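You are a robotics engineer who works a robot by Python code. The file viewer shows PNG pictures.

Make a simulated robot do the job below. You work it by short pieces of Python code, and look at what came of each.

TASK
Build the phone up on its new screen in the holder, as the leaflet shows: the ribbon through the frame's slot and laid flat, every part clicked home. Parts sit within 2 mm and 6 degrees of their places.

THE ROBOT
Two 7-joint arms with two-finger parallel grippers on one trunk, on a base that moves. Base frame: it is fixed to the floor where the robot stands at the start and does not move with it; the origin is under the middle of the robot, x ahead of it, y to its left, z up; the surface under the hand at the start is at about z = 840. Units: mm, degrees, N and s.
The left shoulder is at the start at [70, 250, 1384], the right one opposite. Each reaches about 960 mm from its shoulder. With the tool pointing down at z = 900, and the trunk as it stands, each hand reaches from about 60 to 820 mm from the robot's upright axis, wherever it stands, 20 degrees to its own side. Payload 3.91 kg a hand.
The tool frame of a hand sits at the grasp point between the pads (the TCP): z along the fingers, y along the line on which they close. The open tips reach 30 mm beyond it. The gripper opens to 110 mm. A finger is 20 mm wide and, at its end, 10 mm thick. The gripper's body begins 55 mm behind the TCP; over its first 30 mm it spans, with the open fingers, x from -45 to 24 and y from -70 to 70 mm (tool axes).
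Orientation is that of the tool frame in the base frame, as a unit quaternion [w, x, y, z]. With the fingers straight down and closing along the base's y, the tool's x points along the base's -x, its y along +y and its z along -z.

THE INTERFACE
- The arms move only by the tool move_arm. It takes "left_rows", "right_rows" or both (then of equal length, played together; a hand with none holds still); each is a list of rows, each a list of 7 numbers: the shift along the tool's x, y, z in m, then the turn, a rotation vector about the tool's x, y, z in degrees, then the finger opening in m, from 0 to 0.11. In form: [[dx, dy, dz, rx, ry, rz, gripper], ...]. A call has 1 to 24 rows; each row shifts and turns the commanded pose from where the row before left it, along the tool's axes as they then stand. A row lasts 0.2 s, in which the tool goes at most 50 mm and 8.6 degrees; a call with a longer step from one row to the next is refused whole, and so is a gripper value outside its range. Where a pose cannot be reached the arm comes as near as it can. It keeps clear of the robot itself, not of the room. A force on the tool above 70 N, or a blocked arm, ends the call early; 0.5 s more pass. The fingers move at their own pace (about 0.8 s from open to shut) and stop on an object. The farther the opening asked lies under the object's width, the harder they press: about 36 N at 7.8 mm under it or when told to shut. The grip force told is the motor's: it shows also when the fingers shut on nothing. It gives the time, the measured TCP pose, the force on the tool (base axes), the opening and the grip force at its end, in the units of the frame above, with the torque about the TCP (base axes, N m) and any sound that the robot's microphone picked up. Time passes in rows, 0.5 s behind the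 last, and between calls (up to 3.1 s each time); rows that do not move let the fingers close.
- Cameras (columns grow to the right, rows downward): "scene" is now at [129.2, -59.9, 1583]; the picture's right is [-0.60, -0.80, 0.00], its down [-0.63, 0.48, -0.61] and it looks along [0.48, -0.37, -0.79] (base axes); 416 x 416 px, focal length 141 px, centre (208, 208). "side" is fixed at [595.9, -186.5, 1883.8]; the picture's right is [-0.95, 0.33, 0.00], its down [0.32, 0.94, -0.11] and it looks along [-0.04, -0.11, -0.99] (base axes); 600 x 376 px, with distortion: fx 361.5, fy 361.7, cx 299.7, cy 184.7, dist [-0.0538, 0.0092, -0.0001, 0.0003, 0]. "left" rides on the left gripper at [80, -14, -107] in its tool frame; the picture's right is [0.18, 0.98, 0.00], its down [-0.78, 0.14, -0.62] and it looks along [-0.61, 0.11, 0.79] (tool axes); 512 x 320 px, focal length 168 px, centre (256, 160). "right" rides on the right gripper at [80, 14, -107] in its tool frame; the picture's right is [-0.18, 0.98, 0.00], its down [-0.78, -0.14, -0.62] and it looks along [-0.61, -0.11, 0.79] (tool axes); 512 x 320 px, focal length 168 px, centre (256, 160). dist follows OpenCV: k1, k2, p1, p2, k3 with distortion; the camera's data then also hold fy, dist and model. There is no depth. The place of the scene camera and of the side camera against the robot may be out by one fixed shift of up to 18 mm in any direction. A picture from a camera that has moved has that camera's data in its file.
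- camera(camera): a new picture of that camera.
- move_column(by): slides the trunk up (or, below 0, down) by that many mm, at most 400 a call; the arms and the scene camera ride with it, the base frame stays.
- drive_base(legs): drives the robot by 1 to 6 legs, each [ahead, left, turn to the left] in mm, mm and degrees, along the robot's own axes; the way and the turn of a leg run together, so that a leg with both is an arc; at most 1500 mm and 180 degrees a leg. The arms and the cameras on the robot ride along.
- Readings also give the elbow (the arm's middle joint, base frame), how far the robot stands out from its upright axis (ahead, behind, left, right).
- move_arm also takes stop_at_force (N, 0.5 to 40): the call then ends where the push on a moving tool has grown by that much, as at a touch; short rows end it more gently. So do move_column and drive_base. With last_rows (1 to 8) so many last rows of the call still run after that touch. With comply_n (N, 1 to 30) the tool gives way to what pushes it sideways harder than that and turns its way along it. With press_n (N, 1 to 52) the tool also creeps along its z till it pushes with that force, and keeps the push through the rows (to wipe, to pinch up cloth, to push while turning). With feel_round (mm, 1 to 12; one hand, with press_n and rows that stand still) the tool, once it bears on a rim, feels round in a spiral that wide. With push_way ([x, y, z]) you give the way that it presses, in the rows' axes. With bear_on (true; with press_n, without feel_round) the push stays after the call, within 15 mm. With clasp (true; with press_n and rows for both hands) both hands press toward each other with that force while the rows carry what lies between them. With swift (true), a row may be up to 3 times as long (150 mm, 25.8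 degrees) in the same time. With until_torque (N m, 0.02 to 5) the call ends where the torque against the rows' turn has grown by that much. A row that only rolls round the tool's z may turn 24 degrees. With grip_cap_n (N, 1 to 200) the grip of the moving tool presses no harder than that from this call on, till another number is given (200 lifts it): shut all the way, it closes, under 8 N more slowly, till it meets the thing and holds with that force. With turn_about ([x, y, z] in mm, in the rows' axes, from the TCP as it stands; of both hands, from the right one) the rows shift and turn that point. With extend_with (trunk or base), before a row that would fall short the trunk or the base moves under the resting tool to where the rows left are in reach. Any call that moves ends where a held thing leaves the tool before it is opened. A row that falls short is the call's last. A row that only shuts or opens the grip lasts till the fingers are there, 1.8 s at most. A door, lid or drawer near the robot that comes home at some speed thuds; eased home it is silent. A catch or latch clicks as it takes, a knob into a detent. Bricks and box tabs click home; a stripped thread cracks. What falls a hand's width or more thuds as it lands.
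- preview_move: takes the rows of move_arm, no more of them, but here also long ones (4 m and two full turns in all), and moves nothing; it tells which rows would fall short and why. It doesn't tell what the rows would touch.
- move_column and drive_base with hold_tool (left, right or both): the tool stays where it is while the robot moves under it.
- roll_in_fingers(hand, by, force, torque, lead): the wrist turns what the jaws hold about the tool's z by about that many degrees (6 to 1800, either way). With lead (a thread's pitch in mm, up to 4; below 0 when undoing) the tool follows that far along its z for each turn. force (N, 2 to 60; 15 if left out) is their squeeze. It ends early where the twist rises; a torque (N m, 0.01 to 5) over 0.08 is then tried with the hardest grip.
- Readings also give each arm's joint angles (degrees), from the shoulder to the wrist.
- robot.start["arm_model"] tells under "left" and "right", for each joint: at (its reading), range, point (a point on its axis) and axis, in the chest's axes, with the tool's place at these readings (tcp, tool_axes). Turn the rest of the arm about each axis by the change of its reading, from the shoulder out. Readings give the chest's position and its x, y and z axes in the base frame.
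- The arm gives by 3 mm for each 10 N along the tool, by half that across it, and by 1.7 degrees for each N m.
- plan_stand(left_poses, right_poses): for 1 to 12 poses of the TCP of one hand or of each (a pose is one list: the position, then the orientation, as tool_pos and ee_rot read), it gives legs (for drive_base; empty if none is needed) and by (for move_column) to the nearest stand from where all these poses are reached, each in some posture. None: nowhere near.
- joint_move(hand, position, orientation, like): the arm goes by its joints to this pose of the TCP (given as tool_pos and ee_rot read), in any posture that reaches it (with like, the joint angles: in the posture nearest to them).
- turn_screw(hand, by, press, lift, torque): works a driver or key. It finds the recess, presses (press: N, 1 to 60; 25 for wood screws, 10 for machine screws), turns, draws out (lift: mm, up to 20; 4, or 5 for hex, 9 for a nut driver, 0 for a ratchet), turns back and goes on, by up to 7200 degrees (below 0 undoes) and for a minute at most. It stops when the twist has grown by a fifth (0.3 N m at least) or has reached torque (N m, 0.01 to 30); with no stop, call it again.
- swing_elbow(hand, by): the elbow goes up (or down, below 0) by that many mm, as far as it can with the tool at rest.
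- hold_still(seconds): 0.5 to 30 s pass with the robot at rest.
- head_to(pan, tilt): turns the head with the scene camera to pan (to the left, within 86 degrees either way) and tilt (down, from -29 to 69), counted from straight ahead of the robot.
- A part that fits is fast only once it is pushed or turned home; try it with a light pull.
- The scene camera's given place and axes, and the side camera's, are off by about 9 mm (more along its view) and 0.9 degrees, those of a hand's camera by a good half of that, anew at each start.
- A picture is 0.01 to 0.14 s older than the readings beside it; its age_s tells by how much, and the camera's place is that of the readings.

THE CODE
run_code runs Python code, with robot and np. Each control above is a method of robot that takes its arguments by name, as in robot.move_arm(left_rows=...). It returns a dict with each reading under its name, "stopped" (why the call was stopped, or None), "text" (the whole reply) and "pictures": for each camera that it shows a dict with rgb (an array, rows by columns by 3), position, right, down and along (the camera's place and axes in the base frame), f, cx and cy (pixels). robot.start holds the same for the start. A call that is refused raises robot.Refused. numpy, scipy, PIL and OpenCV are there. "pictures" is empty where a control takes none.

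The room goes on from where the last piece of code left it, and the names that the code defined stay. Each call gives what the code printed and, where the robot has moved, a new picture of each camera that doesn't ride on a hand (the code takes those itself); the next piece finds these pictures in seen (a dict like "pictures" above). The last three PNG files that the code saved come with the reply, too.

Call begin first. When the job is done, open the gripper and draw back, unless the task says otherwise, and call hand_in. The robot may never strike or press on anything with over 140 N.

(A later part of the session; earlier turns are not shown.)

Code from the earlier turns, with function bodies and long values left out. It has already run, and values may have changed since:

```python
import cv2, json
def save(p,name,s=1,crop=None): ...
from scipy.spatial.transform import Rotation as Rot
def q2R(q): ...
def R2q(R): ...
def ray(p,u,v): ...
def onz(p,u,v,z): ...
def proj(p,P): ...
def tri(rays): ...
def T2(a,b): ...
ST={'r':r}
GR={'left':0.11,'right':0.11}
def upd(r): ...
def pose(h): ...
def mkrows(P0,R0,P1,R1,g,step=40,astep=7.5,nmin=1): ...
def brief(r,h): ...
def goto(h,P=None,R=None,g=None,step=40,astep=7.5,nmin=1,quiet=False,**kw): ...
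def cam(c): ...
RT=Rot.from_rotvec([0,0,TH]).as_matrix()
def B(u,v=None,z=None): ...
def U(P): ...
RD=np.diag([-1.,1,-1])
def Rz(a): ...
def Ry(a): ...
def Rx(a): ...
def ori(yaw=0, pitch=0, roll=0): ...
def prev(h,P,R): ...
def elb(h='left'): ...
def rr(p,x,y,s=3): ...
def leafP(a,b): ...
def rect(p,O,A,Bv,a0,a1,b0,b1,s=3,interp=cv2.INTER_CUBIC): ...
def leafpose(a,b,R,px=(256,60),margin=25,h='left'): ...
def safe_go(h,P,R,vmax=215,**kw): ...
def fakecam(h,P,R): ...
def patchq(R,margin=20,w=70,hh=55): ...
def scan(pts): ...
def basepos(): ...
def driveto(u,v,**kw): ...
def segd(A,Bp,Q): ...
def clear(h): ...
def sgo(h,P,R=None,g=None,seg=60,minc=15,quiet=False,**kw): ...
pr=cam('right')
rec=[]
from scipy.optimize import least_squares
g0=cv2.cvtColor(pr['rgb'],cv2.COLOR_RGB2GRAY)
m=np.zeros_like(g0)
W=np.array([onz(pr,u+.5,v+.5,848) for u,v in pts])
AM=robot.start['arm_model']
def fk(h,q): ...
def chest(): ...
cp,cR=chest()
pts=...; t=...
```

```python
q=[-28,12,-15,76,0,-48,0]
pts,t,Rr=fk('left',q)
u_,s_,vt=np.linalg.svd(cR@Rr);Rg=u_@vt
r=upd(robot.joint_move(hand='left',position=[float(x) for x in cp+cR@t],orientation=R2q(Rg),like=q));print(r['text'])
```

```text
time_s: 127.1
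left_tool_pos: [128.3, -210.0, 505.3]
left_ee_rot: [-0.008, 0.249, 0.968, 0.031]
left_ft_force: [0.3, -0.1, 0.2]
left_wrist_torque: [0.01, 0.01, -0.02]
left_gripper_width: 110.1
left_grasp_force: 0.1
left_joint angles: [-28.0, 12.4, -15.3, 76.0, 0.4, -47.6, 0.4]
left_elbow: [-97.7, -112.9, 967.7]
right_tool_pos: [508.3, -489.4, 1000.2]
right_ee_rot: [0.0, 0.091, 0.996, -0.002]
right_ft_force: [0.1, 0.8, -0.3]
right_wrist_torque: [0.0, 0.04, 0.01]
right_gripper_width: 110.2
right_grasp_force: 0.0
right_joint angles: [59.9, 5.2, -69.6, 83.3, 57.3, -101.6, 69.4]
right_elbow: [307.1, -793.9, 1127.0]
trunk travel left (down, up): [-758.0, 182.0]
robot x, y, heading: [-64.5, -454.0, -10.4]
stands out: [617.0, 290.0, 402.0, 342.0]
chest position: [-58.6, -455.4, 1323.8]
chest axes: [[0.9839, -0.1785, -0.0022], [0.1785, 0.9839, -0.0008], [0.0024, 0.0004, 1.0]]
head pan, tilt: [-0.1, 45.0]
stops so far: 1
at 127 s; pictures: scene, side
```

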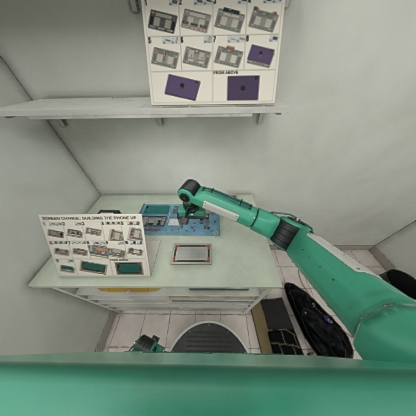

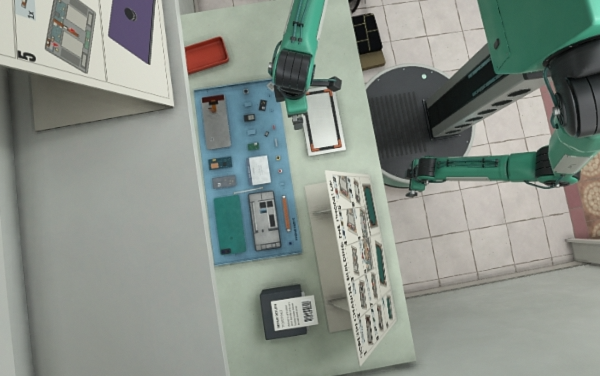

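```python
sgo('right',B(600,-480,1000),ori(0,0),g=0)
r=driveto(42,-200,hold_tool='right');print(r['text'])
r=upd(robot.move_column(by=-100,hold_tool='right'));print(r['text'])
print(clear('right'),clear('left'))
```

```text
right at [ 599.44 -480.71 1000.8 ] err 1.2 0.3 elbow [ 428.67 -806.59 1129.2 ] clr 221 hand
base (array([  48.03, -201.52]), -10.1) None
time_s: 134.8
left_tool_pos: [197.2, 38.8, 506.3]
left_ee_rot: [-0.011, 0.248, 0.968, 0.031]
left_ft_force: [-0.2, 0.3, -0.1]
left_wrist_torque: [0.01, 0.03, 0.01]
left_gripper_width: 110.1
left_grasp_force: 0.1
left_joint angles: [-28.0, 12.5, -15.3, 75.9, 0.4, -47.6, 0.4]
left_elbow: [-28.4, 136.6, 966.2]
right_tool_pos: [502.7, -583.9, 1000.4]
right_ee_rot: [-0.001, 0.09, 0.996, 0.002]
right_ft_force: [1.0, -0.4, -0.5]
right_wrist_torque: [0.0, 0.02, 0.0]
right_gripper_width: 0.2
right_grasp_force: 27.7
right_joint angles: [51.5, 49.5, -59.0, 105.2, 66.9, -95.8, 48.0]
right_elbow: [195.2, -794.0, 1161.6]
trunk travel left (down, up): [-759.0, 181.0]
robot x, y, heading: [10.5, -206.9, -10.1]
stands out: [609.0, 290.0, 401.0, 628.0]
chest position: [9.8, -207.9, 1323.0]
chest axes: [[0.984, -0.1779, -0.0024], [0.1779, 0.984, 0.0001], [0.0023, -0.0005, 1.0]]
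head pan, tilt: [-0.1, 45.0]
stops so far: 1
time_s: 137.0
left_tool_pos: [196.7, 38.4, 406.2]
left_ee_rot: [-0.01, 0.249, 0.968, 0.031]
left_ft_force: [-0.1, 0.7, -0.2]
left_wrist_torque: [0.0, 0.0, 0.02]
left_gripper_width: 110.1
left_grasp_force: 0.0
left_joint angles: [-27.9, 12.4, -15.3, 75.5, 0.4, -47.3, 0.4]
left_elbow: [-31.1, 136.3, 870.0]
right_tool_pos: [501.6, -584.3, 1000.7]
right_ee_rot: [0.0, 0.09, 0.996, 0.003]
right_ft_force: [0.5, 0.4, 0.3]
right_wrist_torque: [-0.01, 0.01, 0.0]
right_gripper_width: 0.2
right_grasp_force: 27.9
right_joint angles: [59.2, 49.8, -54.7, 108.4, 74.5, -105.6, 50.5]
right_elbow: [209.8, -797.9, 1096.5]
trunk travel left (down, up): [-659.0, 281.0]
robot x, y, heading: [10.4, -207.0, -10.2]
stands out: [608.0, 290.0, 400.0, 631.0]
chest position: [9.2, -207.6, 1225.9]
chest axes: [[0.984, -0.1779, -0.0019], [0.1779, 0.984, 0.0006], [0.0017, -0.0009, 1.0]]
head pan, tilt: [-0.1, 45.0]
stops so far: 1
{'fore': np.float64(264.0728084758069), 'upper': np.float64(436.83493817141436), 'hand': np.float64(223.47733416307074), 'cam': np.float64(255.76276949803145), 'wall': np.float64(1036.3060774970268), 'table': np.float64(191.5)} {'fore': np.float64(269.2395883437448), 'upper': np.float64(351.5851819764119), 'hand': np.float64(243.51250725758865), 'cam': np.float64(407.79299734050556), 'wall': np.float64(161.64988094183877), 'table': 999}
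at 137 s; pictures: scene, side
```

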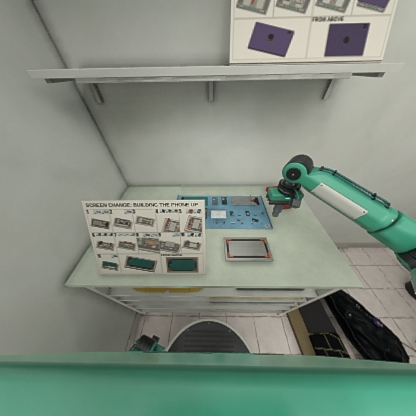

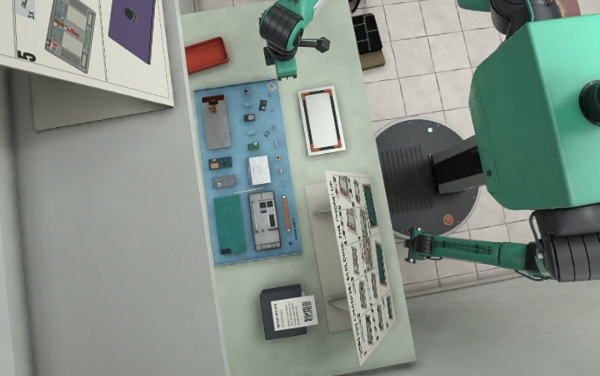

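```python
H='right'
EST={'P':U(pose(H)[0]),'var':0.5}
def Rm(h=H): return RT.T@pose(h)[1]
def O(yaw=0,pitch=0,roll=0): return Rz(yaw)@Ry(-pitch)@Rx(roll)@RD
def fuse(z,var):
    if np.linalg.norm(z-EST['P'])>4: EST['P']=z.copy();EST['var']=var;return
    k=EST['var']/(EST['var']+var);EST['P']=EST['P']+k*(z-EST['P']);EST['var']*=1-k
LOG=[]
def mv(P=None,R=None,g=None,d=None,step=40,astep=7.5,nmin=1,hold=0,v=False,**kw):
    P0=EST['P'].copy();R0=Rm()
    if d is not None: P=P0+np.array(d,float)
    P=P0 if P is None else np.array(P,float)
    R=R0 if R is None else R
    if g is not None: GR[H]=g/1000
    rows=mkrows(P0,R0,P,R,GR[H],step,astep,nmin)+[[0,0,0,0,0,0,GR[H]]]*hold
    for i in range(0,len(rows),24):
        r=upd(robot.move_arm(right_rows=rows[i:i+24],**kw))
        if r['stopped']: break
    z=U(r['right_tool_pos'])
    if r['stopped'] or 'press_n' in kw:
        EST['P']=np.array([P[0],P[1],z[2]]) if np.linalg.norm((P-P0)[:2])<.5 else z;EST['var']+=0.1
    else:
        EST['P']=P.copy();EST['var']+=0.02+(0.004*np.linalg.norm(P-P0))**2+(0.02*np.degrees(Rot.from_matrix(R0.T@R).magnitude()))**2
    fuse(z,0.5)
    LOG.append(r['text'])
    extra=[l for l in r['text'].split('\n') if not l.startswith(('time_s','left_','right_','trunk travel','robot x','stands out','chest ','head pan','stops so far','right joints allow','left joints allow'))]
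    if v or extra: print('P',EST['P'],'F',U(r['right_ft_force']),'w',r['right_gripper_width'],'gf',r['right_grasp_force'],*extra)
    return r
def go(P,R=None,g=None,seg=120,minc=12,**kw):
    P0=EST['P'].copy();R0=Rm();P=np.array(P,float);R=R0 if R is None else R
    dv=Rot.from_matrix(R0.T@R).as_rotvec()
    n=int(np.ceil(max(np.linalg.norm(P-P0)/seg,np.degrees(np.linalg.norm(dv))/(seg/3),1)));c0=min(clear(H).values())
    for i in range(1,n+1):
        Pi=P0+(P-P0)*i/n
        r=mv(Pi,R0@Rot.from_rotvec(dv*i/n).as_matrix(),g=g,**kw)
        if r['stopped']: raise Exception('stopped')
        if np.linalg.norm(EST['P']-Pi)>3.5: raise Exception('fell short %s %s'%(EST['P'],Pi))
        c=clear(H);c1=min(c.values())
        if c1<minc and c1<c0-1: raise Exception('clearance %s'%c)
        c0=c1
    return r
def aerr(R): return np.degrees(Rot.from_matrix(Rm()@R.T).as_rotvec())
def shot(h=H):
    p=dict(cam(h))
    for k in('position','right','down','along'): p[k]=U(p[k])
    p['P']=EST['P'].copy() if h==H else U(pose(h)[0]);p['Praw']=U(pose(h)[0]);p['R']=Rm(h);p['w']=ST['r'][h+'_gripper_width'];p['h']=h
    return p
def ortho(p,u0,u1,v0,v1,z,s=4,img=None,interp=cv2.INTER_CUBIC):
    # picture: up = +u, left = +v
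    vv,uu=np.meshgrid(v1-(np.arange(round((v1-v0)*s))+.5)/s,u1-(np.arange(round((u1-u0)*s))+.5)/s)
    Pw=np.stack([uu,vv,np.full_like(uu,z)],-1).reshape(-1,3)
    uv=proj(p,Pw).reshape(*uu.shape,2).astype(np.float32)-0.5
    uv[((Pw-p['position'])@p['along']).reshape(uu.shape)<1]=-100
    return cv2.remap(p['rgb'] if img is None else img,uv[...,0],uv[...,1],interp,borderValue=(0,0,0))
SV=[]
for u,v,z in [(590,-440,930),(590,-370,920),(540,-370,920),(620,-370,925),(690,-470,925),(700,-380,925),(700,-300,925),(760,-300,925),(760,-380,945),(760,-470,950)]:
    go([u,v,z],O(),hold=1);p=shot();SV.append(p);print(EST['P'],aerr(O()),ST['r']['right_joint angles'])
save(ortho(SV[1],430,600,-490,-250,855,5),'a.png')
save(ortho(SV[5],600,780,-530,-230,850,5),'b.png')
save(np.rot90(SV[8]['rgb'],2).copy(),'c.png',3)
```

```text
[ 590.22 -439.14  930.39] [0.23 0.02 0.17] [56.9, 46.5, -62.7, 108.6, 69.5, -98.6, 55.3]
[ 590.12 -369.44  919.74] [-0.36  0.2  -0.41] [57.3, 37.3, -65.0, 106.5, 66.2, -100.8, 62.0]
[ 539.76 -369.75  920.04] [ 0.05 -0.57  0.17] [55.1, 40.9, -65.6, 116.1, 66.0, -100.5, 67.3]
[ 620.12 -370.02  925.26] [ 0.1   0.12 -0.05] [59.3, 35.8, -64.6, 101.1, 66.9, -100.1, 57.9]
[ 689.63 -470.42  924.73] [ 0.24 -0.09  0.06] [61.7, 41.1, -63.1, 88.3, 68.7, -96.0, 41.2]
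[ 699.73 -380.13  924.61] [-0.22 -0.14 -0.28] [63.3, 30.6, -64.6, 85.0, 65.8, -98.2, 47.8]
[ 699.78 -300.1   924.3 ] [-0.33 -0.15 -0.28] [64.6, 21.6, -66.5, 81.3, 64.1, -98.8, 53.0]
[ 759.96 -300.16  925.14] [0.2  0.36 0.52] [68.7, 16.2, -67.3, 65.5, 64.8, -95.6, 43.8]
[ 760.46 -379.4   944.17] [ 0.24 -0.09 -0.17] [68.2, 24.9, -64.5, 70.7, 66.0, -97.3, 40.3]
[ 759.29 -469.34  950.32] [-0.1  -0.12 -0.17] [68.0, 33.3, -63.4, 72.1, 67.9, -97.0, 33.6]
at 149 s; pictures: scene, side, a.png, b.png, c.png
```

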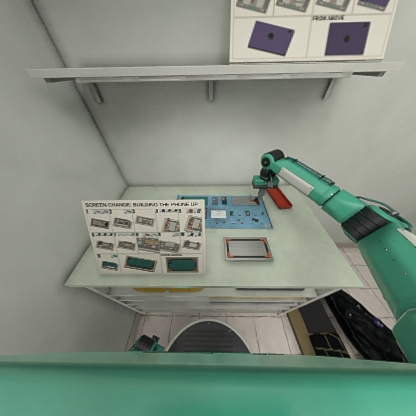

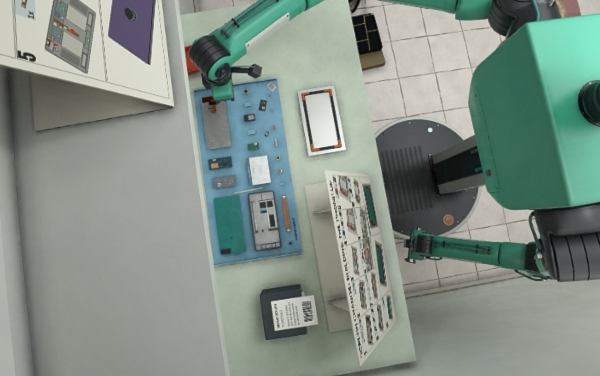

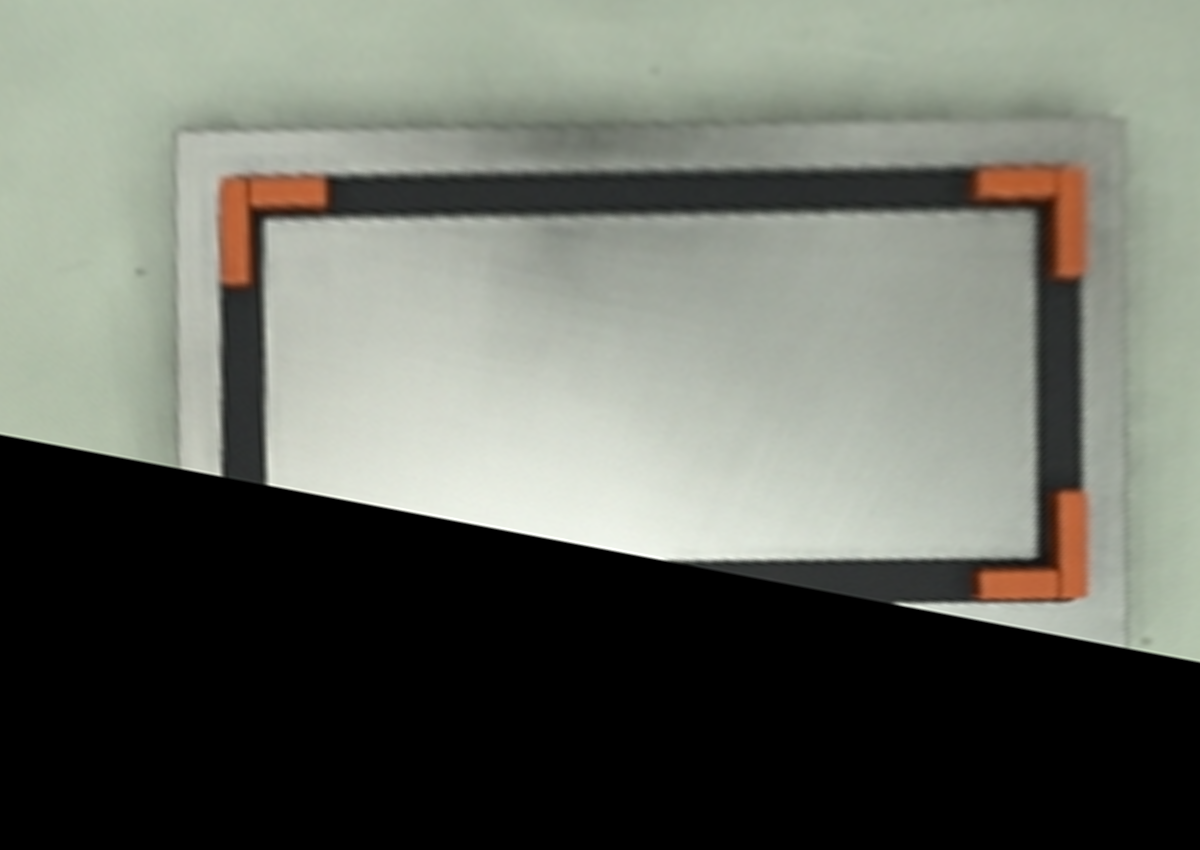

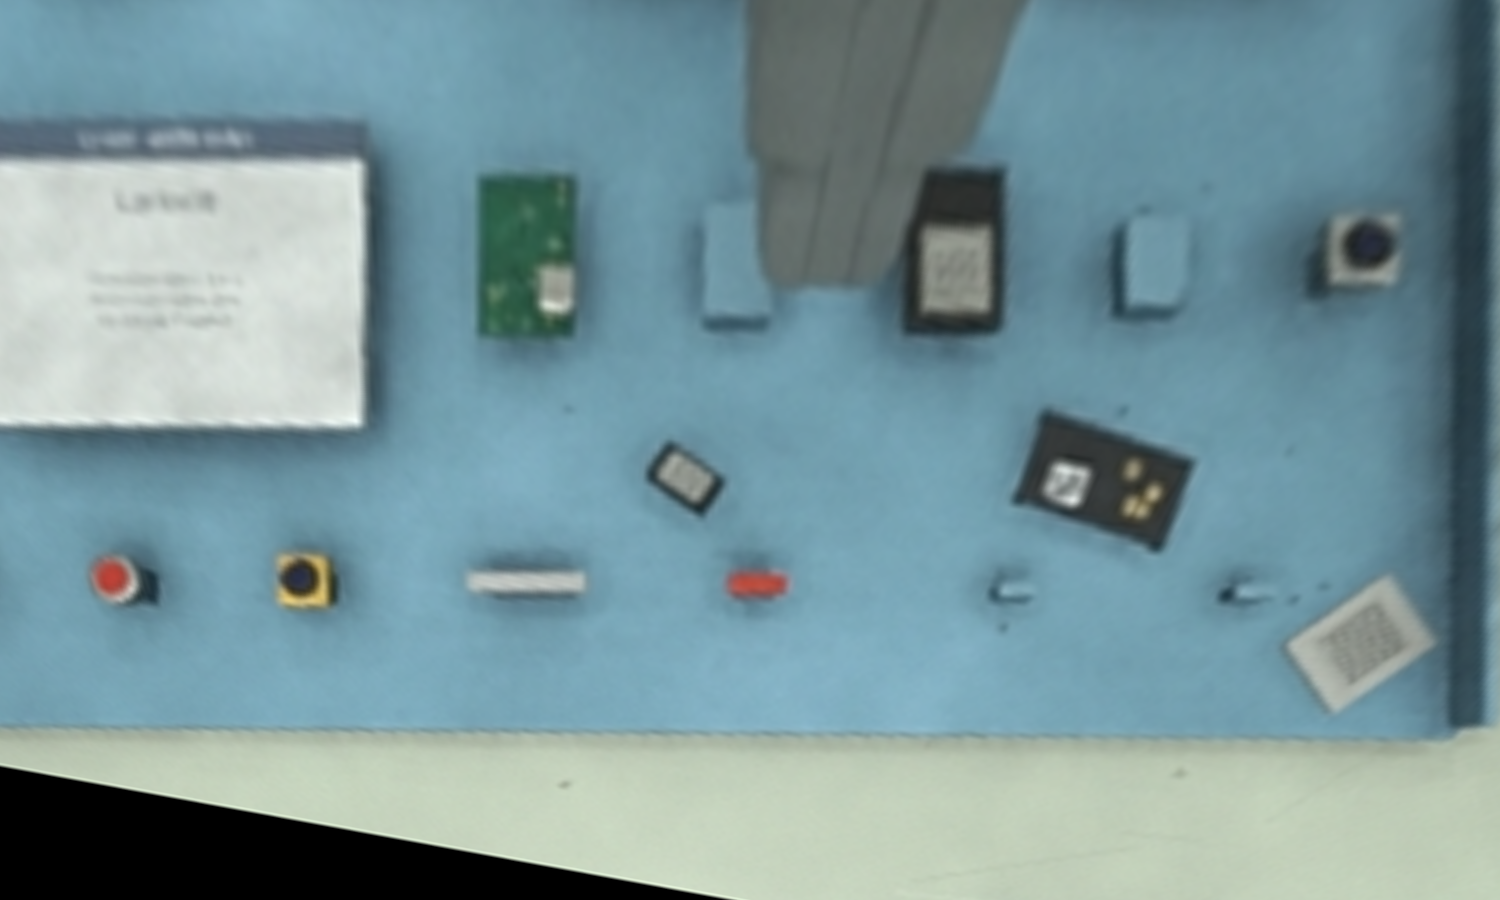

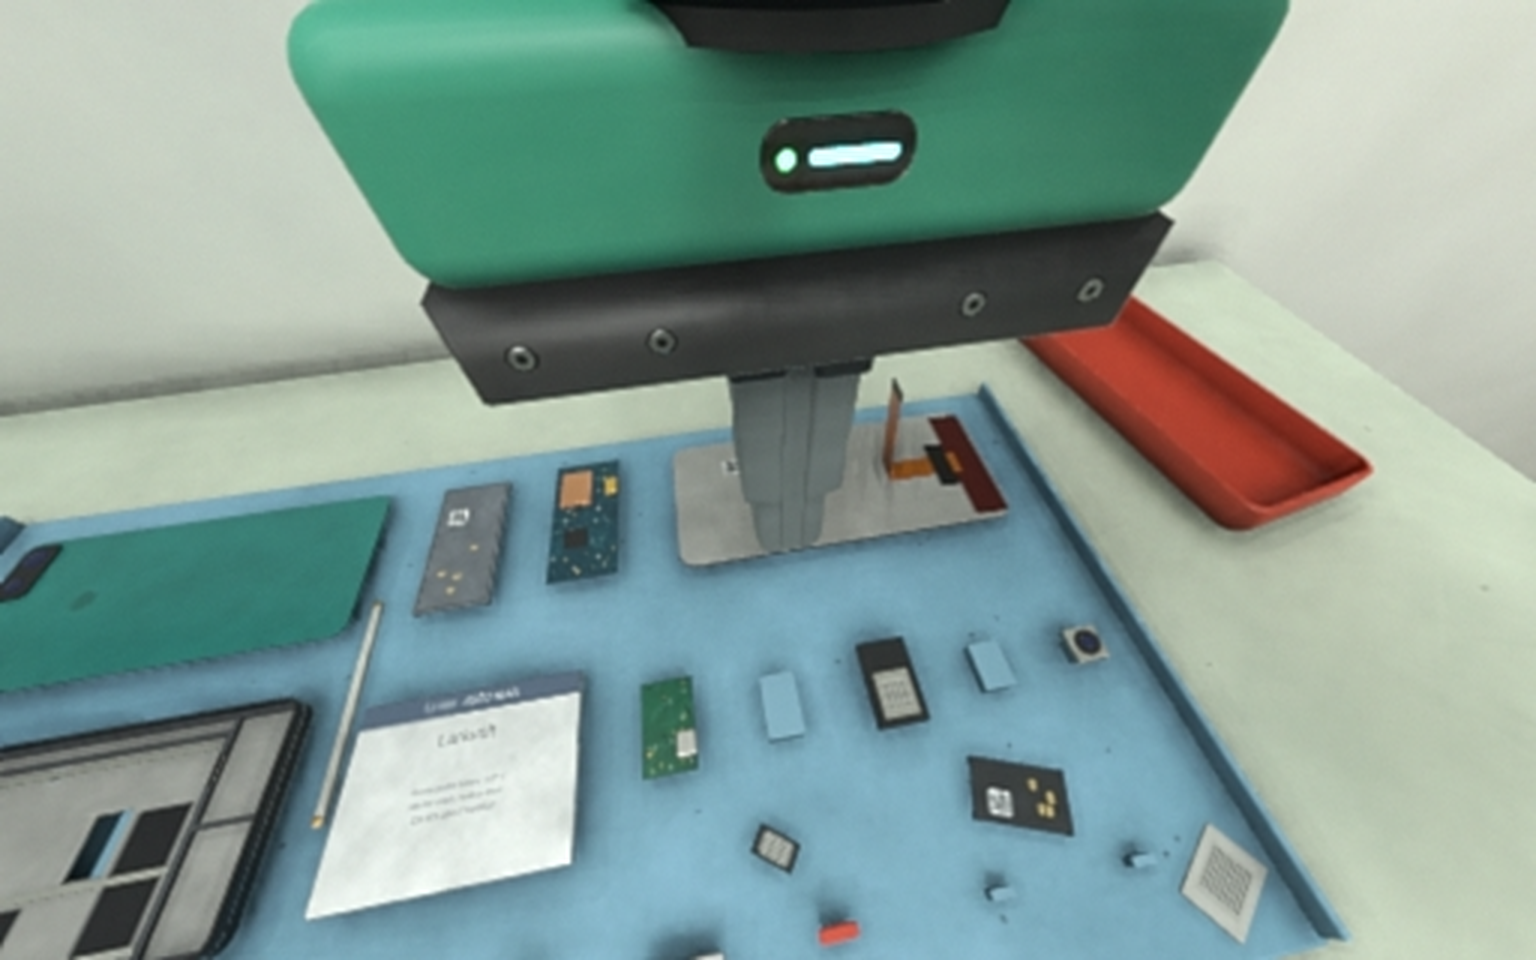

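```python
for u,v,z,o in [(800,-330,935,O()),(800,-260,925,O()),(750,-220,925,O(20)),(720,-130,925,O(30)),(690,-70,925,O(45)),(750,-160,925,O(45))]:
    go([u,v,z],o,hold=1,seg=60);p=shot();SV.append(p);print(EST['P'],aerr(o),ST['r']['right_joint angles'],{k:round(x) for k,x in clear(H).items()})
save(ortho(SV[13],610,790,-230,10,850,6),'a.png')
save(ortho(SV[10],740,890,-520,-170,850,4),'b.png')
save(np.rot90(SV[14]['rgb'],2).copy(),'c.png',3)
```

```text
[ 799.95 -330.33  935.06] [ 0.1   0.12 -0.05] [71.2, 14.8, -66.0, 55.7, 64.3, -94.5, 36.2] {'fore': 210, 'upper': 290, 'hand': 211, 'cam': 197, 'wall': 822, 'table': 202}
[ 800.41 -260.08  925.47] [ 0.1   0.12 -0.05] [71.5, 6.2, -66.3, 49.1, 62.1, -93.2, 38.4] {'fore': 158, 'upper': 232, 'hand': 183, 'cam': 168, 'wall': 764, 'table': 202}
[ 749.76 -219.95  924.63] [-0.1  -0.5   0.02] [69.8, 8.5, -69.9, 62.6, 64.0, -94.6, 29.5] {'fore': 119, 'upper': 248, 'hand': 120, 'cam': 121, 'wall': 781, 'table': 188}
[ 719.92 -130.    925.24] [-0.01  0.36 -0.27] [71.1, -0.8, -72.5, 58.8, 64.8, -94.7, 26.3] {'fore': 54, 'upper': 183, 'hand': 74, 'cam': 71, 'wall': 716, 'table': 193}
Traceback (most recent call last):
  File "code29", line 3, in <module>
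    go([u,v,z],o,hold=1,seg=60);p=shot();SV.append(p);print(EST['P'],aerr(o),ST['r']['right_joint angles'],{k:round(x) for k,x in clear(H).items()})
    ~~^^^^^^^^^^^^^^^^^^^^^^^^^
  File "code28", line 40, in go
    if c1<minc and c1<c0-1: raise Exception('clearance %s'%c)
                            ^^^^^^^^^^^^^^^^^^^^^^^^^^^^^^^^^
Exception: clearance {'fore': np.float64(7.647132522750326), 'upper': np.float64(146.6677574603), 'hand': np.float64(41.950669752935056), 'cam': np.float64(32.25330287904926), 'wall': np.float64(677.3111075159933), 'table': np.float64(193.4000000000001)}
at 159 s; pictures: scene, side
```

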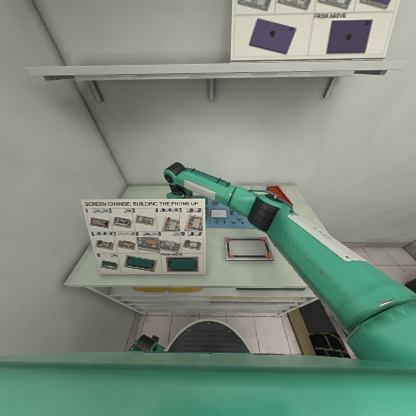

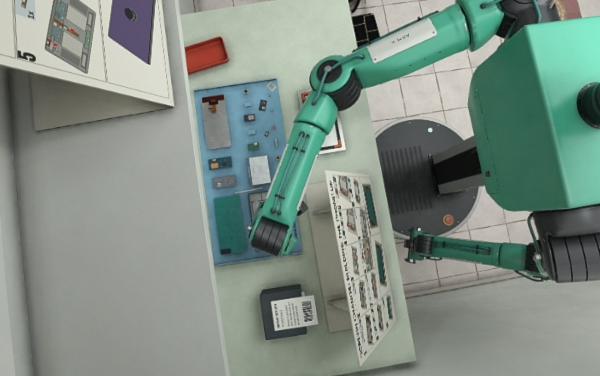

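```python
p=shot();SV.append(p);print(EST['P'])
go([750,-170,925],O(45),hold=1,seg=60);SV.append(shot())
for u,v,z,o in [(700,-330,930,O(90)),(660,-380,930,O(60,0,0)),(680,-400,930,O(-45)),(680,-420,930,O(-90)),(680,-380,930,O(0,25)),(640,-380,930,O(0,-12)),(660,-380,930,O(0,0,25)),(660,-380,930,O(0,0,-20)),(520,-380,925,O(-60)),(530,-360,920,O(0,20)),(520,-340,920,O(70))]:
    go([u,v,z],o,hold=1,seg=90);p=shot();SV.append(p);print(EST['P'],aerr(o),ST['r']['right_joint angles'],round(min(clear(H).values())))
save(ortho(SV[13],610,790,-230,10,850,6),'a.png')
save(ortho(SV[10],740,890,-520,-170,850,4),'b.png')
save(np.rot90(SV[14]['rgb'],2).copy(),'c.png',3)
```

```text
[689.86 -70.18 924.94]
[ 699.49 -330.29  929.3 ] [0.07 0.09 0.2 ] [69.5, 27.1, -74.1, 83.2, 71.1, -93.7, -36.9] 130
[ 660.17 -379.8   930.78] [0.   0.   0.04] [66.2, 35.7, -71.2, 93.8, 71.0, -95.3, -5.5] 145
[ 680.08 -399.33  930.21] [-0.08  0.14 -0.29] [59.6, 33.2, -59.9, 89.7, 64.4, -101.2, 92.8] 153
[ 680.08 -419.3   929.95] [-0.19  0.31  0.36] [56.1, 33.6, -53.9, 90.0, 61.4, -104.1, 133.8] 137
[ 679.99 -380.12  929.85] [ 0.07 -0.05 -0.41] [62.4, 40.0, -72.2, 104.8, 47.6, -82.4, 61.9] 122
[ 640.1  -379.69  929.91] [-0.2  -0.02 -0.21] [65.7, 33.6, -69.9, 89.3, 79.3, -102.9, 53.1] 152
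[ 660.65 -380.35  930.47] [0.04 0.15 0.3 ] [57.0, 41.6, -59.7, 93.6, 84.3, -80.4, 43.4] 156
[ 660.55 -380.58  929.52] [-0.14  0.09 -0.13] [72.8, 29.2, -82.5, 90.6, 64.9, -106.5, 59.5] 93
[ 519.68 -380.26  924.47] [0.2  0.16 0.13] [61.0, 45.5, -73.5, 119.6, 70.2, -95.3, 130.3] 90
[ 530.25 -359.88  919.45] [-0.14  0.32 -0.12] [66.1, 45.4, -85.4, 126.8, 49.4, -87.1, 81.5] 94
[ 519.9  -340.09  919.65] [0.01 0.16 0.09] [75.8, 40.7, -91.8, 117.7, 75.4, -85.2, 8.0] 75
at 195 s; pictures: scene, side, a.png, b.png, c.png
```

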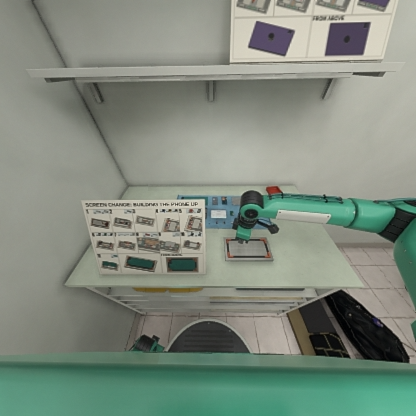

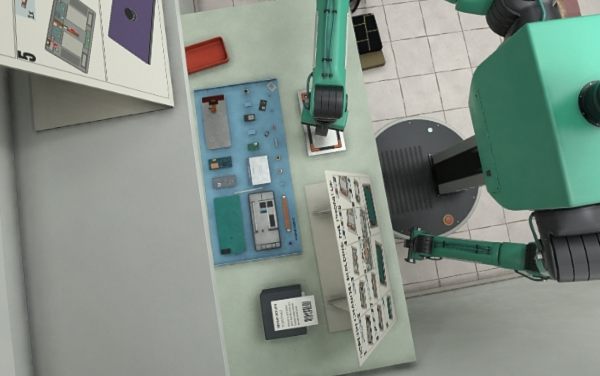

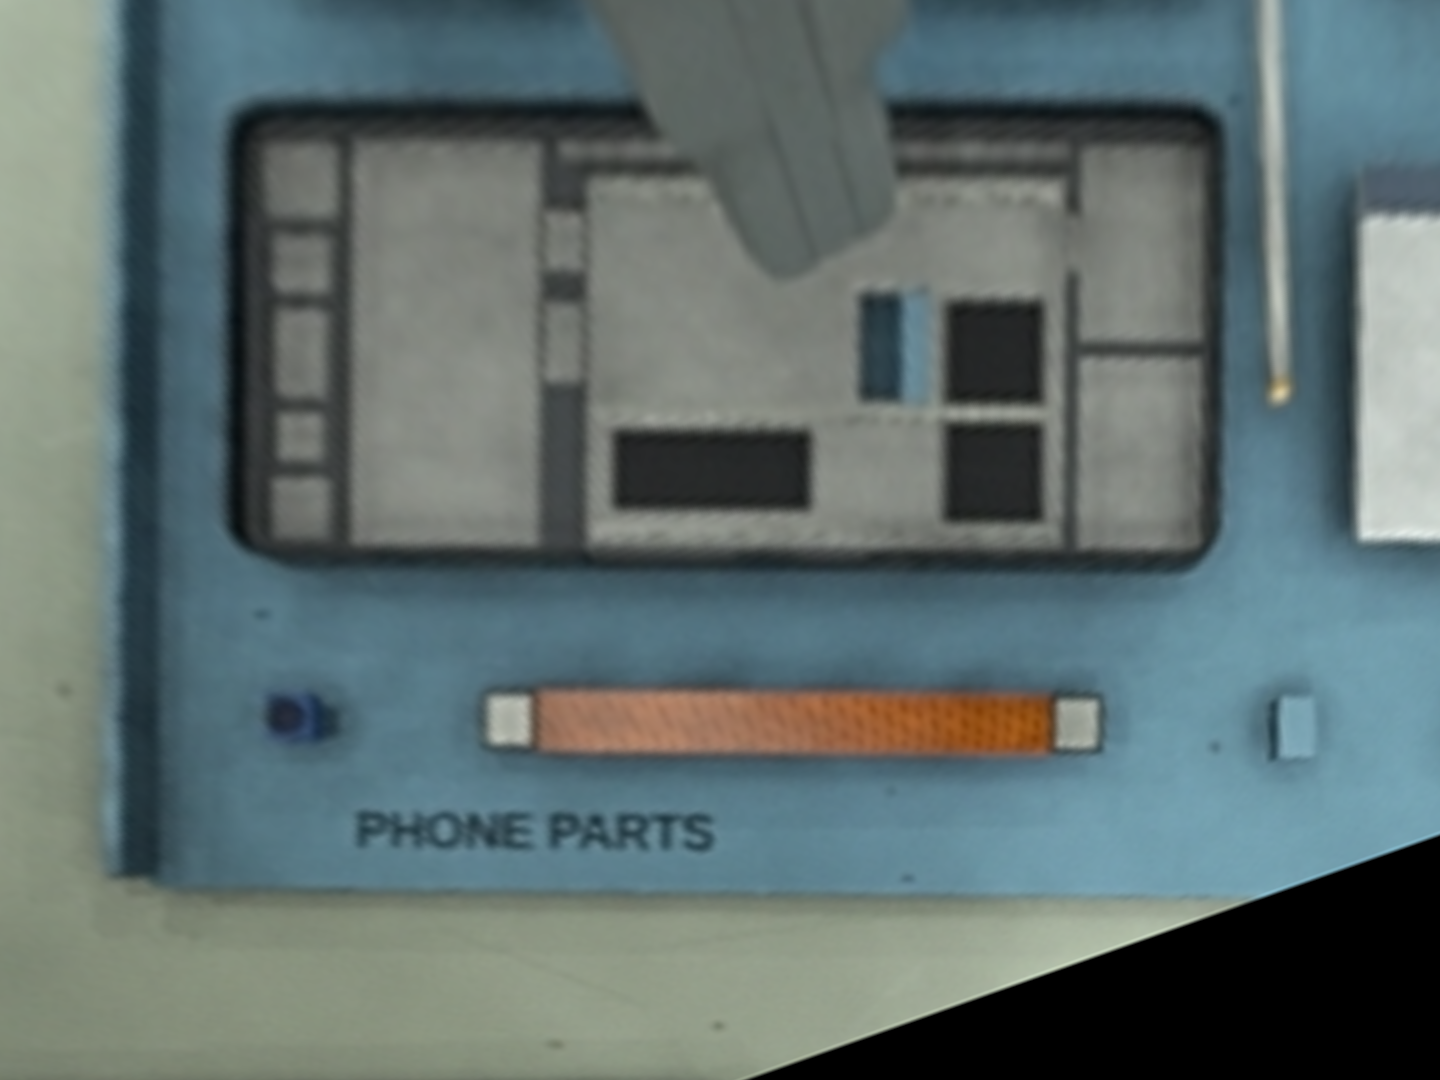

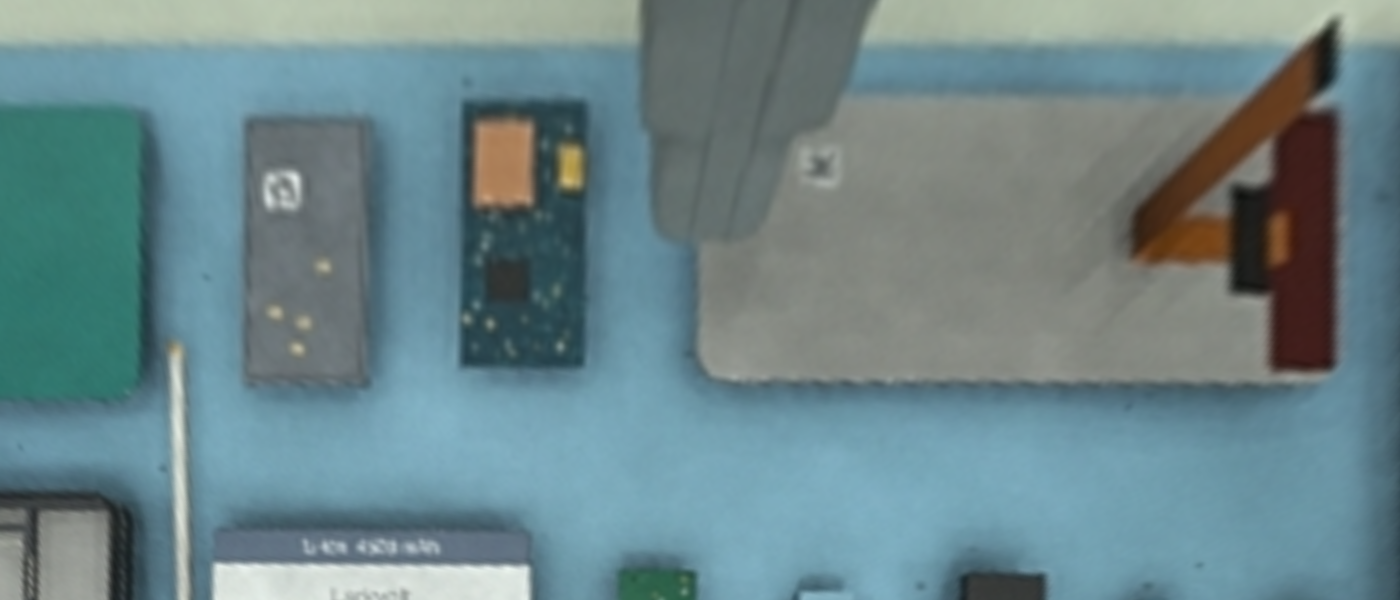

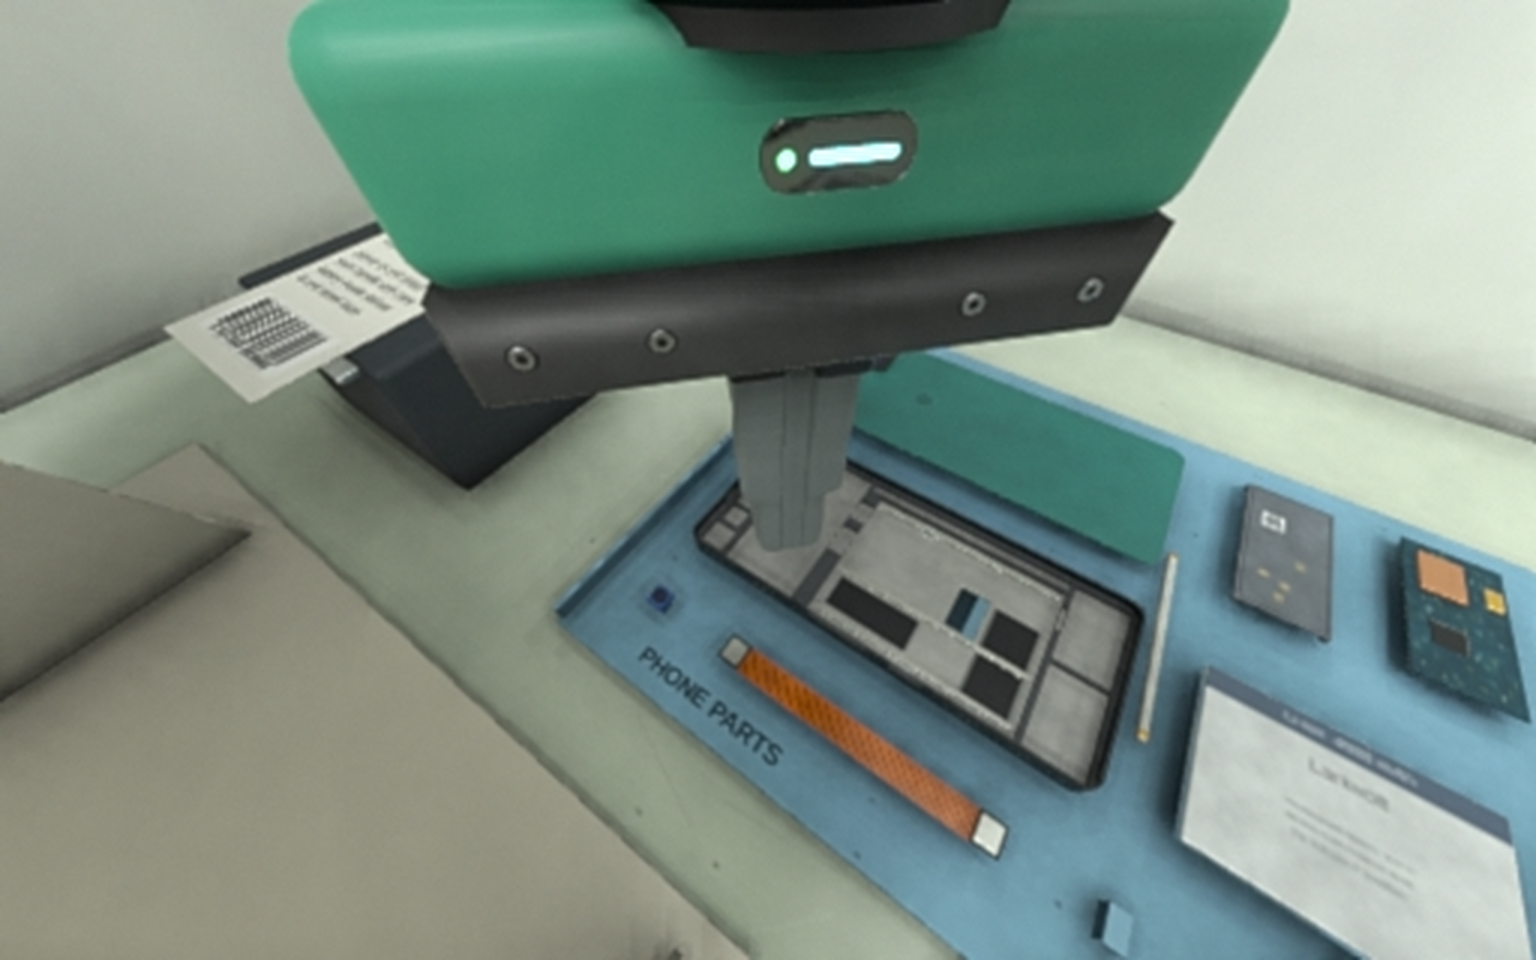

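```python
from scipy.sparse import lil_matrix
def Rc(p): return np.c_[p['right'],p['down'],p['along']]
RTC0=Rot.from_matrix([p['R'].T@Rc(p) for p in SV]).mean().as_matrix()
O0=np.mean([p['R'].T@(p['position']-p['Praw']) for p in SV],0);print(O0,RTC0)
CAL=dict(o=O0.copy(),R=RTC0.copy(),f=167.8,k=0.)
def prep(p):
    if 'Rt' not in p:
        p['Rt']=Rot.from_matrix([p['R'],Rc(p)@RTC0.T,Rc(p)@RTC0.T]).mean().as_matrix()
        p['Pc']=p['position']-p['Rt']@O0
        p['P0']=(p['P']*2+p['Pc'])/3; p['Pt']=p['P0'].copy(); p['R0']=p['Rt'].copy()
        p['g']=cv2.cvtColor(p['rgb'],cv2.COLOR_RGB2GRAY).astype(np.float32)
    setcam(p);return p
def setcam(p):
    p['position']=p['Pt']+p['Rt']@CAL['o'];M=p['Rt']@CAL['R'];p['right'],p['down'],p['along']=M.T;p['f']=CAL['f']
for p in SV: prep(p)
def freemask(w):
    m=np.ones((320,512),np.uint8)
    cv2.fillPoly(m,[np.array([[0,320],[60,320],[112,250],[130,205],[352,178],[380,185],[420,320]],np.int32)],0)
    if w<3: cv2.fillPoly(m,[np.array([[231,131],[264,131],[276,200],[214,205]],np.int32)],0)
    else:
        for s in(-1,1):
            c=np.array([[x,s*(w/2+y),z] for x in(-13,13) for y,z in((-2,33),(14,33),(-2,-55),(24,-55))],float)
            q=(c-CAL['o'])@CAL['R'];uv=q[:,:2]/q[:,2:]*CAL['f']+[256,160]
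            cv2.fillConvexPoly(m,cv2.convexHull(uv.astype(np.int32)),0)
    return m
M0=freemask(0)
def patch(p,X,half,s=2,img=None): return ortho(p,X[0]-half,X[0]+half,X[1]-half,X[1]+half,X[2],s,p['g'] if img is None else img,cv2.INTER_LINEAR)
def visible(p,X,half,mask,maxd=300):
    c=X+np.array([[a,b,0] for a in(-half,0,half) for b in(-half,0,half)])
    d=X-p['position']
    if d@p['along']<20 or np.linalg.norm(d)>maxd or -d[2]/np.linalg.norm(d)<0.6: return False
    uv=proj(p,c)
    if (uv<1).any() or (uv[:,0]>510).any() or (uv[:,1]>318).any(): return False
    return mask[uv[:,1].astype(int),uv[:,0].astype(int)].all()
def match(p,X,T,sr,s=2):
    half=T.shape[0]/2/s
    I=patch(p,X,half+sr,s);r=cv2.matchTemplate(I,T,cv2.TM_CCOEFF_NORMED)
    i,j=np.unravel_index(r.argmax(),r.shape)
    if i in(0,r.shape[0]-1) or j in(0,r.shape[1]-1): return None,0
    g=np.array([r[i+1,j]-r[i-1,j],r[i,j+1]-r[i,j-1]])/2
    hxy=(r[i+1,j+1]+r[i-1,j-1]-r[i+1,j-1]-r[i-1,j+1])/4
    Hh=np.array([[r[i+1,j]+r[i-1,j]-2*r[i,j],hxy],[hxy,r[i,j+1]+r[i,j-1]-2*r[i,j]]])
    if np.linalg.eigvalsh(Hh).max()>-0.004: return None,0
    d=-np.linalg.solve(Hh,g)
    if abs(d).max()>1.2: return None,0
    return X+np.array([sr-(i+d[0])/s,sr-(j+d[1])/s,0]),r[i,j]
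def detect(views,box,z0,existing=[],q=0.01,maxd=230,mind=5):
    c=[]
    for k,p in enumerate(views):
        mk=freemask(p['w'])
        pts=cv2.goodFeaturesToTrack(p['g'],200,q,4,mask=mk)
        for u,v in pts.reshape(-1,2):
            X=onz(p,u+.5,v+.5,z0)
            if box[0]<X[0]<box[1] and box[2]<X[1]<box[3] and visible(p,X,5,mk,maxd):
                d=X-p['position'];c.append((np.linalg.norm(d)**2/-d[2],k,u+.5,v+.5,X))
    c.sort(key=lambda x:x[0]);out=[]
    for _,k,u,v,X in c:
        if all(np.linalg.norm((X-l['X'])[:2])>mind for l in out+existing): out.append(dict(ref=views[k],uv=(u,v),X=X))
    return out
import time;t0=time.time()
LM=detect(SV,(440,890,-540,0),848);print(len(LM))
def sweep(l,views,zs,sr=2.5):
    best=(0,None)
    for z in zs:
        X=onz(l['ref'],*l['uv'],z);T=patch(l['ref'],X,5);sc=[]
        for p in views:
            if p is l['ref'] or not visible(p,X,6,M0 if p['w']<3 else freemask(p['w'])): continue
            Y,s=match(p,X,T,sr); sc.append(max(0,s-0.6-0.03*np.linalg.norm(Y-X)) if Y is not None else 0)
        if len(sc)>=2 and np.mean(sc)>best[0]: best=(np.mean(sc),X)
    if best[1] is not None: l['X']=best[1]
    l['q']=best[0]
for l in LM: sweep(l,SV,np.arange(834,866,3),4)
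print(time.time()-t0,np.histogram([l['X'][2] for l in LM if l['q']>.1],bins=np.arange(832.5,868,3)))
```

```text
[  79.47   15.36 -107.08] [[-0.18 -0.78 -0.61]
 [ 0.98 -0.14 -0.11]
 [ 0.   -0.62  0.79]]
621
64.88384532928467 (array([19, 17, 32, 51, 44, 43, 25, 13,  2,  3,  3]), array([832.5, 835.5, 838.5, 841.5, 844.5, 847.5, 850.5, 853.5, 856.5, 859.5, 862.5, 865.5]))
at 195 s; pictures: none, as the robot has not moved
```

```python
LM=[l for l in LM if l['q']>.1]
def observe(LM,views,sr,thr=0.85):
    obs=[]
    for j,l in enumerate(LM):
        X=onz(l['ref'],*l['uv'],l['X'][2]);T=patch(l['ref'],X,5);o=[]
        for k,p in enumerate(views):
            if p is l['ref']: o.append((k,j,*l['uv']));continue
            if not visible(p,X,6,M0 if p['w']<3 else freemask(p['w']),260): continue
            Y,s=match(p,X,T,sr)
            if Y is not None and s>thr: o.append((k,j,*proj(p,Y)[0]))
        if len(o)>=4: obs+=o
    return np.array(obs)
def BA(LM,views,obs,sP=0.5,sR=0.06,spx=0.25,fixcal=False,fitk=False):
    K=len(views);J=len(LM);k=obs[:,0].astype(int);j=obs[:,1].astype(int);uv=obs[:,2:]
    P0=np.array([p['P0'] for p in views]);R0=np.array([p['R0'] for p in views]);X0=np.array([l['X'] for l in LM])
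    def unpack(x):
        return x[:3],CAL['R']@Rot.from_rotvec(np.radians(x[3:6])).as_matrix(),x[6],x[7],x[8:8+6*K].reshape(K,6),x[8+6*K:].reshape(J,3)
    def f(x):
        o,Rt,ff,kk,D,X=unpack(x)
        R=Rot.from_rotvec(np.radians(D[:,3:])).as_matrix()@R0;C=P0+D[:,:3]+R@o;M=R@Rt
        q=np.einsum('nij,ni->nj',M[k],X[j]-C[k]);xy=q[:,:2]/q[:,2:]
        e=(xy*(1+kk*(xy**2).sum(1,keepdims=True))*ff+[256,160]-uv)/spx
        n=np.linalg.norm(e,axis=1,keepdims=True)+1e-9;e=e*np.sqrt(np.log1p(n**2))/n
        w=1e3 if fixcal else 1e-3
        return np.r_[e.ravel(),(D/([sP]*3+[sR]*3)).ravel(),((X-X0)/30).ravel(),(o-CAL['o'])*w,x[3:6]*w*10,(ff-CAL['f'])*w,kk*(1 if fitk else 1e6)]
    x0=np.r_[CAL['o'],0,0,0,CAL['f'],0,np.array([np.r_[p['Pt']-p['P0'],np.degrees(Rot.from_matrix(p['Rt']@p['R0'].T).as_rotvec())] for p in views]).ravel(),X0.ravel()]
    n=len(obs);S=lil_matrix((2*n+6*K+3*J+8,len(x0)),dtype=int)
    for a in range(2):
        rows=2*np.arange(n)+a
        for c in range(8): S[rows,c]=1
        for c in range(6): S[rows,8+6*k+c]=1
        for c in range(3): S[rows,8+6*K+3*j+c]=1
    S[2*n+np.arange(6*K+3*J),8+np.arange(6*K+3*J)]=1;S[2*n+6*K+3*J+np.arange(8),np.arange(8)]=1
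    from scipy.optimize._numdiff import approx_derivative,group_columns
    import scipy.sparse as sp, scipy.sparse.linalg as spl
    S=S.tocsr();grp=group_columns(S);x=x0.copy();lam=1e-4;c0=(f(x)**2).sum()
    for it in range(40):
        Jm=approx_derivative(f,x,method='2-point',abs_step=1e-5,sparsity=(S,grp));A=(Jm.T@Jm).toarray();b=Jm.T@f(x)
        while lam<1e3:
            dx=-np.linalg.solve(A+lam*np.diag(np.diag(A)),b);c1=(f(x+dx)**2).sum()
            if c1<c0: break
            lam*=10
        if c1>=c0: break
        x=x+dx;lam=max(lam/10,1e-9);done=c0-c1<0.02;c0=c1
        if done: break
    o,Rt,ff,kk,D,X=unpack(x)
    CAL.update(o=o.copy(),R=Rt,f=ff)
    for p,d in zip(views,D): p['Pt']=p['P0']+d[:3];p['Rt']=Rot.from_rotvec(np.radians(d[3:])).as_matrix()@p['R0'];setcam(p)
    for l,y in zip(LM,X): l['X']=y.copy()
    e=np.array([np.linalg.norm(proj(views[a],X[b])[0]-c) for a,b,c in zip(k,j,uv)])
    for b,l in enumerate(LM): l['n']=int((j==b).sum());l['e']=float(np.mean(e[j==b])) if l['n'] else 9
    print('it',it,'cost',round(c0),'obs',n,'med px',np.median(e).round(3),'o',o,'rot',np.degrees(Rot.from_matrix(RTC0.T@Rt).as_rotvec()),'f',round(ff,2),'k',kk,'sd',np.sqrt(np.diag(np.linalg.inv(A)))[:7],'\n dP sd',D[:,:3].std(0),'dR sd',D[:,3:].std(0))
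    return D
t0=time.time()
for sr in(5,2.5,2):
    obs=observe(LM,SV,sr);D=BA(LM,SV,obs,sR=0.2)
print(time.time()-t0);print(D)
```

```text
it 27 cost 682 obs 1038 med px 0.108 o [  88.66   21.14 -111.74] rot [0.19 0.41 0.34] f 167.84 k 3.3010654816626853e-10 sd [0.71 0.53 0.75 0.12 0.09 0.08 0.39] 
 dP sd [0.3  0.33 0.18] dR sd [0.06 0.05 0.04]
it 39 cost 752 obs 1464 med px 0.118 o [  88.91   20.67 -112.12] rot [0.28 0.54 0.43] f 167.71 k 1.3693020582829824e-09 sd [0.34 0.26 0.69 0.08 0.07 0.07 0.19] 
 dP sd [0.34 0.35 0.24] dR sd [0.07 0.07 0.05]
it 7 cost 742 obs 1480 med px 0.118 o [  88.96   20.68 -112.24] rot [0.27 0.55 0.42] f 167.73 k 1.0217225632594536e-09 sd [0.34 0.27 0.69 0.08 0.07 0.07 0.2 ] 
 dP sd [0.34 0.34 0.23] dR sd [0.08 0.07 0.05]
10.553215026855469
[[-0.42  0.46  0.1   0.21  0.14 -0.03]
 [-0.17  0.52  0.06  0.08  0.02  0.05]
 [-0.15  0.23  0.33  0.05  0.02  0.05]
 [ 0.57 -0.13 -0.21 -0.09 -0.12  0.05]
 [-0.46 -0.25 -0.57 -0.07  0.04 -0.05]
 [-0.27  0.51  0.06 -0.06  0.    0.07]
 [ 0.01  0.49 -0.35  0.01  0.1   0.02]
 [ 0.35  0.42  0.09  0.04  0.04 -0.07]
 [ 0.17  0.41 -0.26  0.07 -0.06 -0.05]
 [ 0.27  0.06  0.18  0.01 -0.05 -0.01]
 [ 0.06 -0.04  0.13 -0.05  0.04  0.03]
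 [ 0.38  0.27  0.31  0.03 -0.09  0.07]
 [-0.76 -0.65 -0.03 -0.05 -0.07  0.01]
 [-0.45  0.33 -0.1   0.02  0.01 -0.06]
 [ 0.12 -0.41  0.18 -0.12  0.01 -0.01]
 [ 0.17  0.15  0.08 -0.05 -0.02 -0.05]
 [ 0.53 -0.36  0.05 -0.09  0.07 -0.01]
 [ 0.29 -0.01 -0.39  0.01  0.01 -0.1 ]
 [-0.26 -0.46 -0.43 -0.03 -0.05  0.04]
 [-0.52 -0.34 -0.14 -0.09  0.    0.07]
 [-0.06 -0.41  0.03 -0.05  0.08 -0.09]
 [-0.18 -0.39  0.05 -0.01 -0.13 -0.03]
 [ 0.47 -0.01  0.29  0.06 -0.05  0.  ]
 [-0.16  0.13  0.12  0.02 -0.03 -0.02]
 [ 0.38 -0.18 -0.07  0.03 -0.1  -0.  ]
 [-0.08 -0.35  0.27 -0.18  0.05 -0.  ]
 [ 0.18  0.05  0.2  -0.04 -0.07  0.01]]
at 195 s; pictures: none, as the robot has not moved
```

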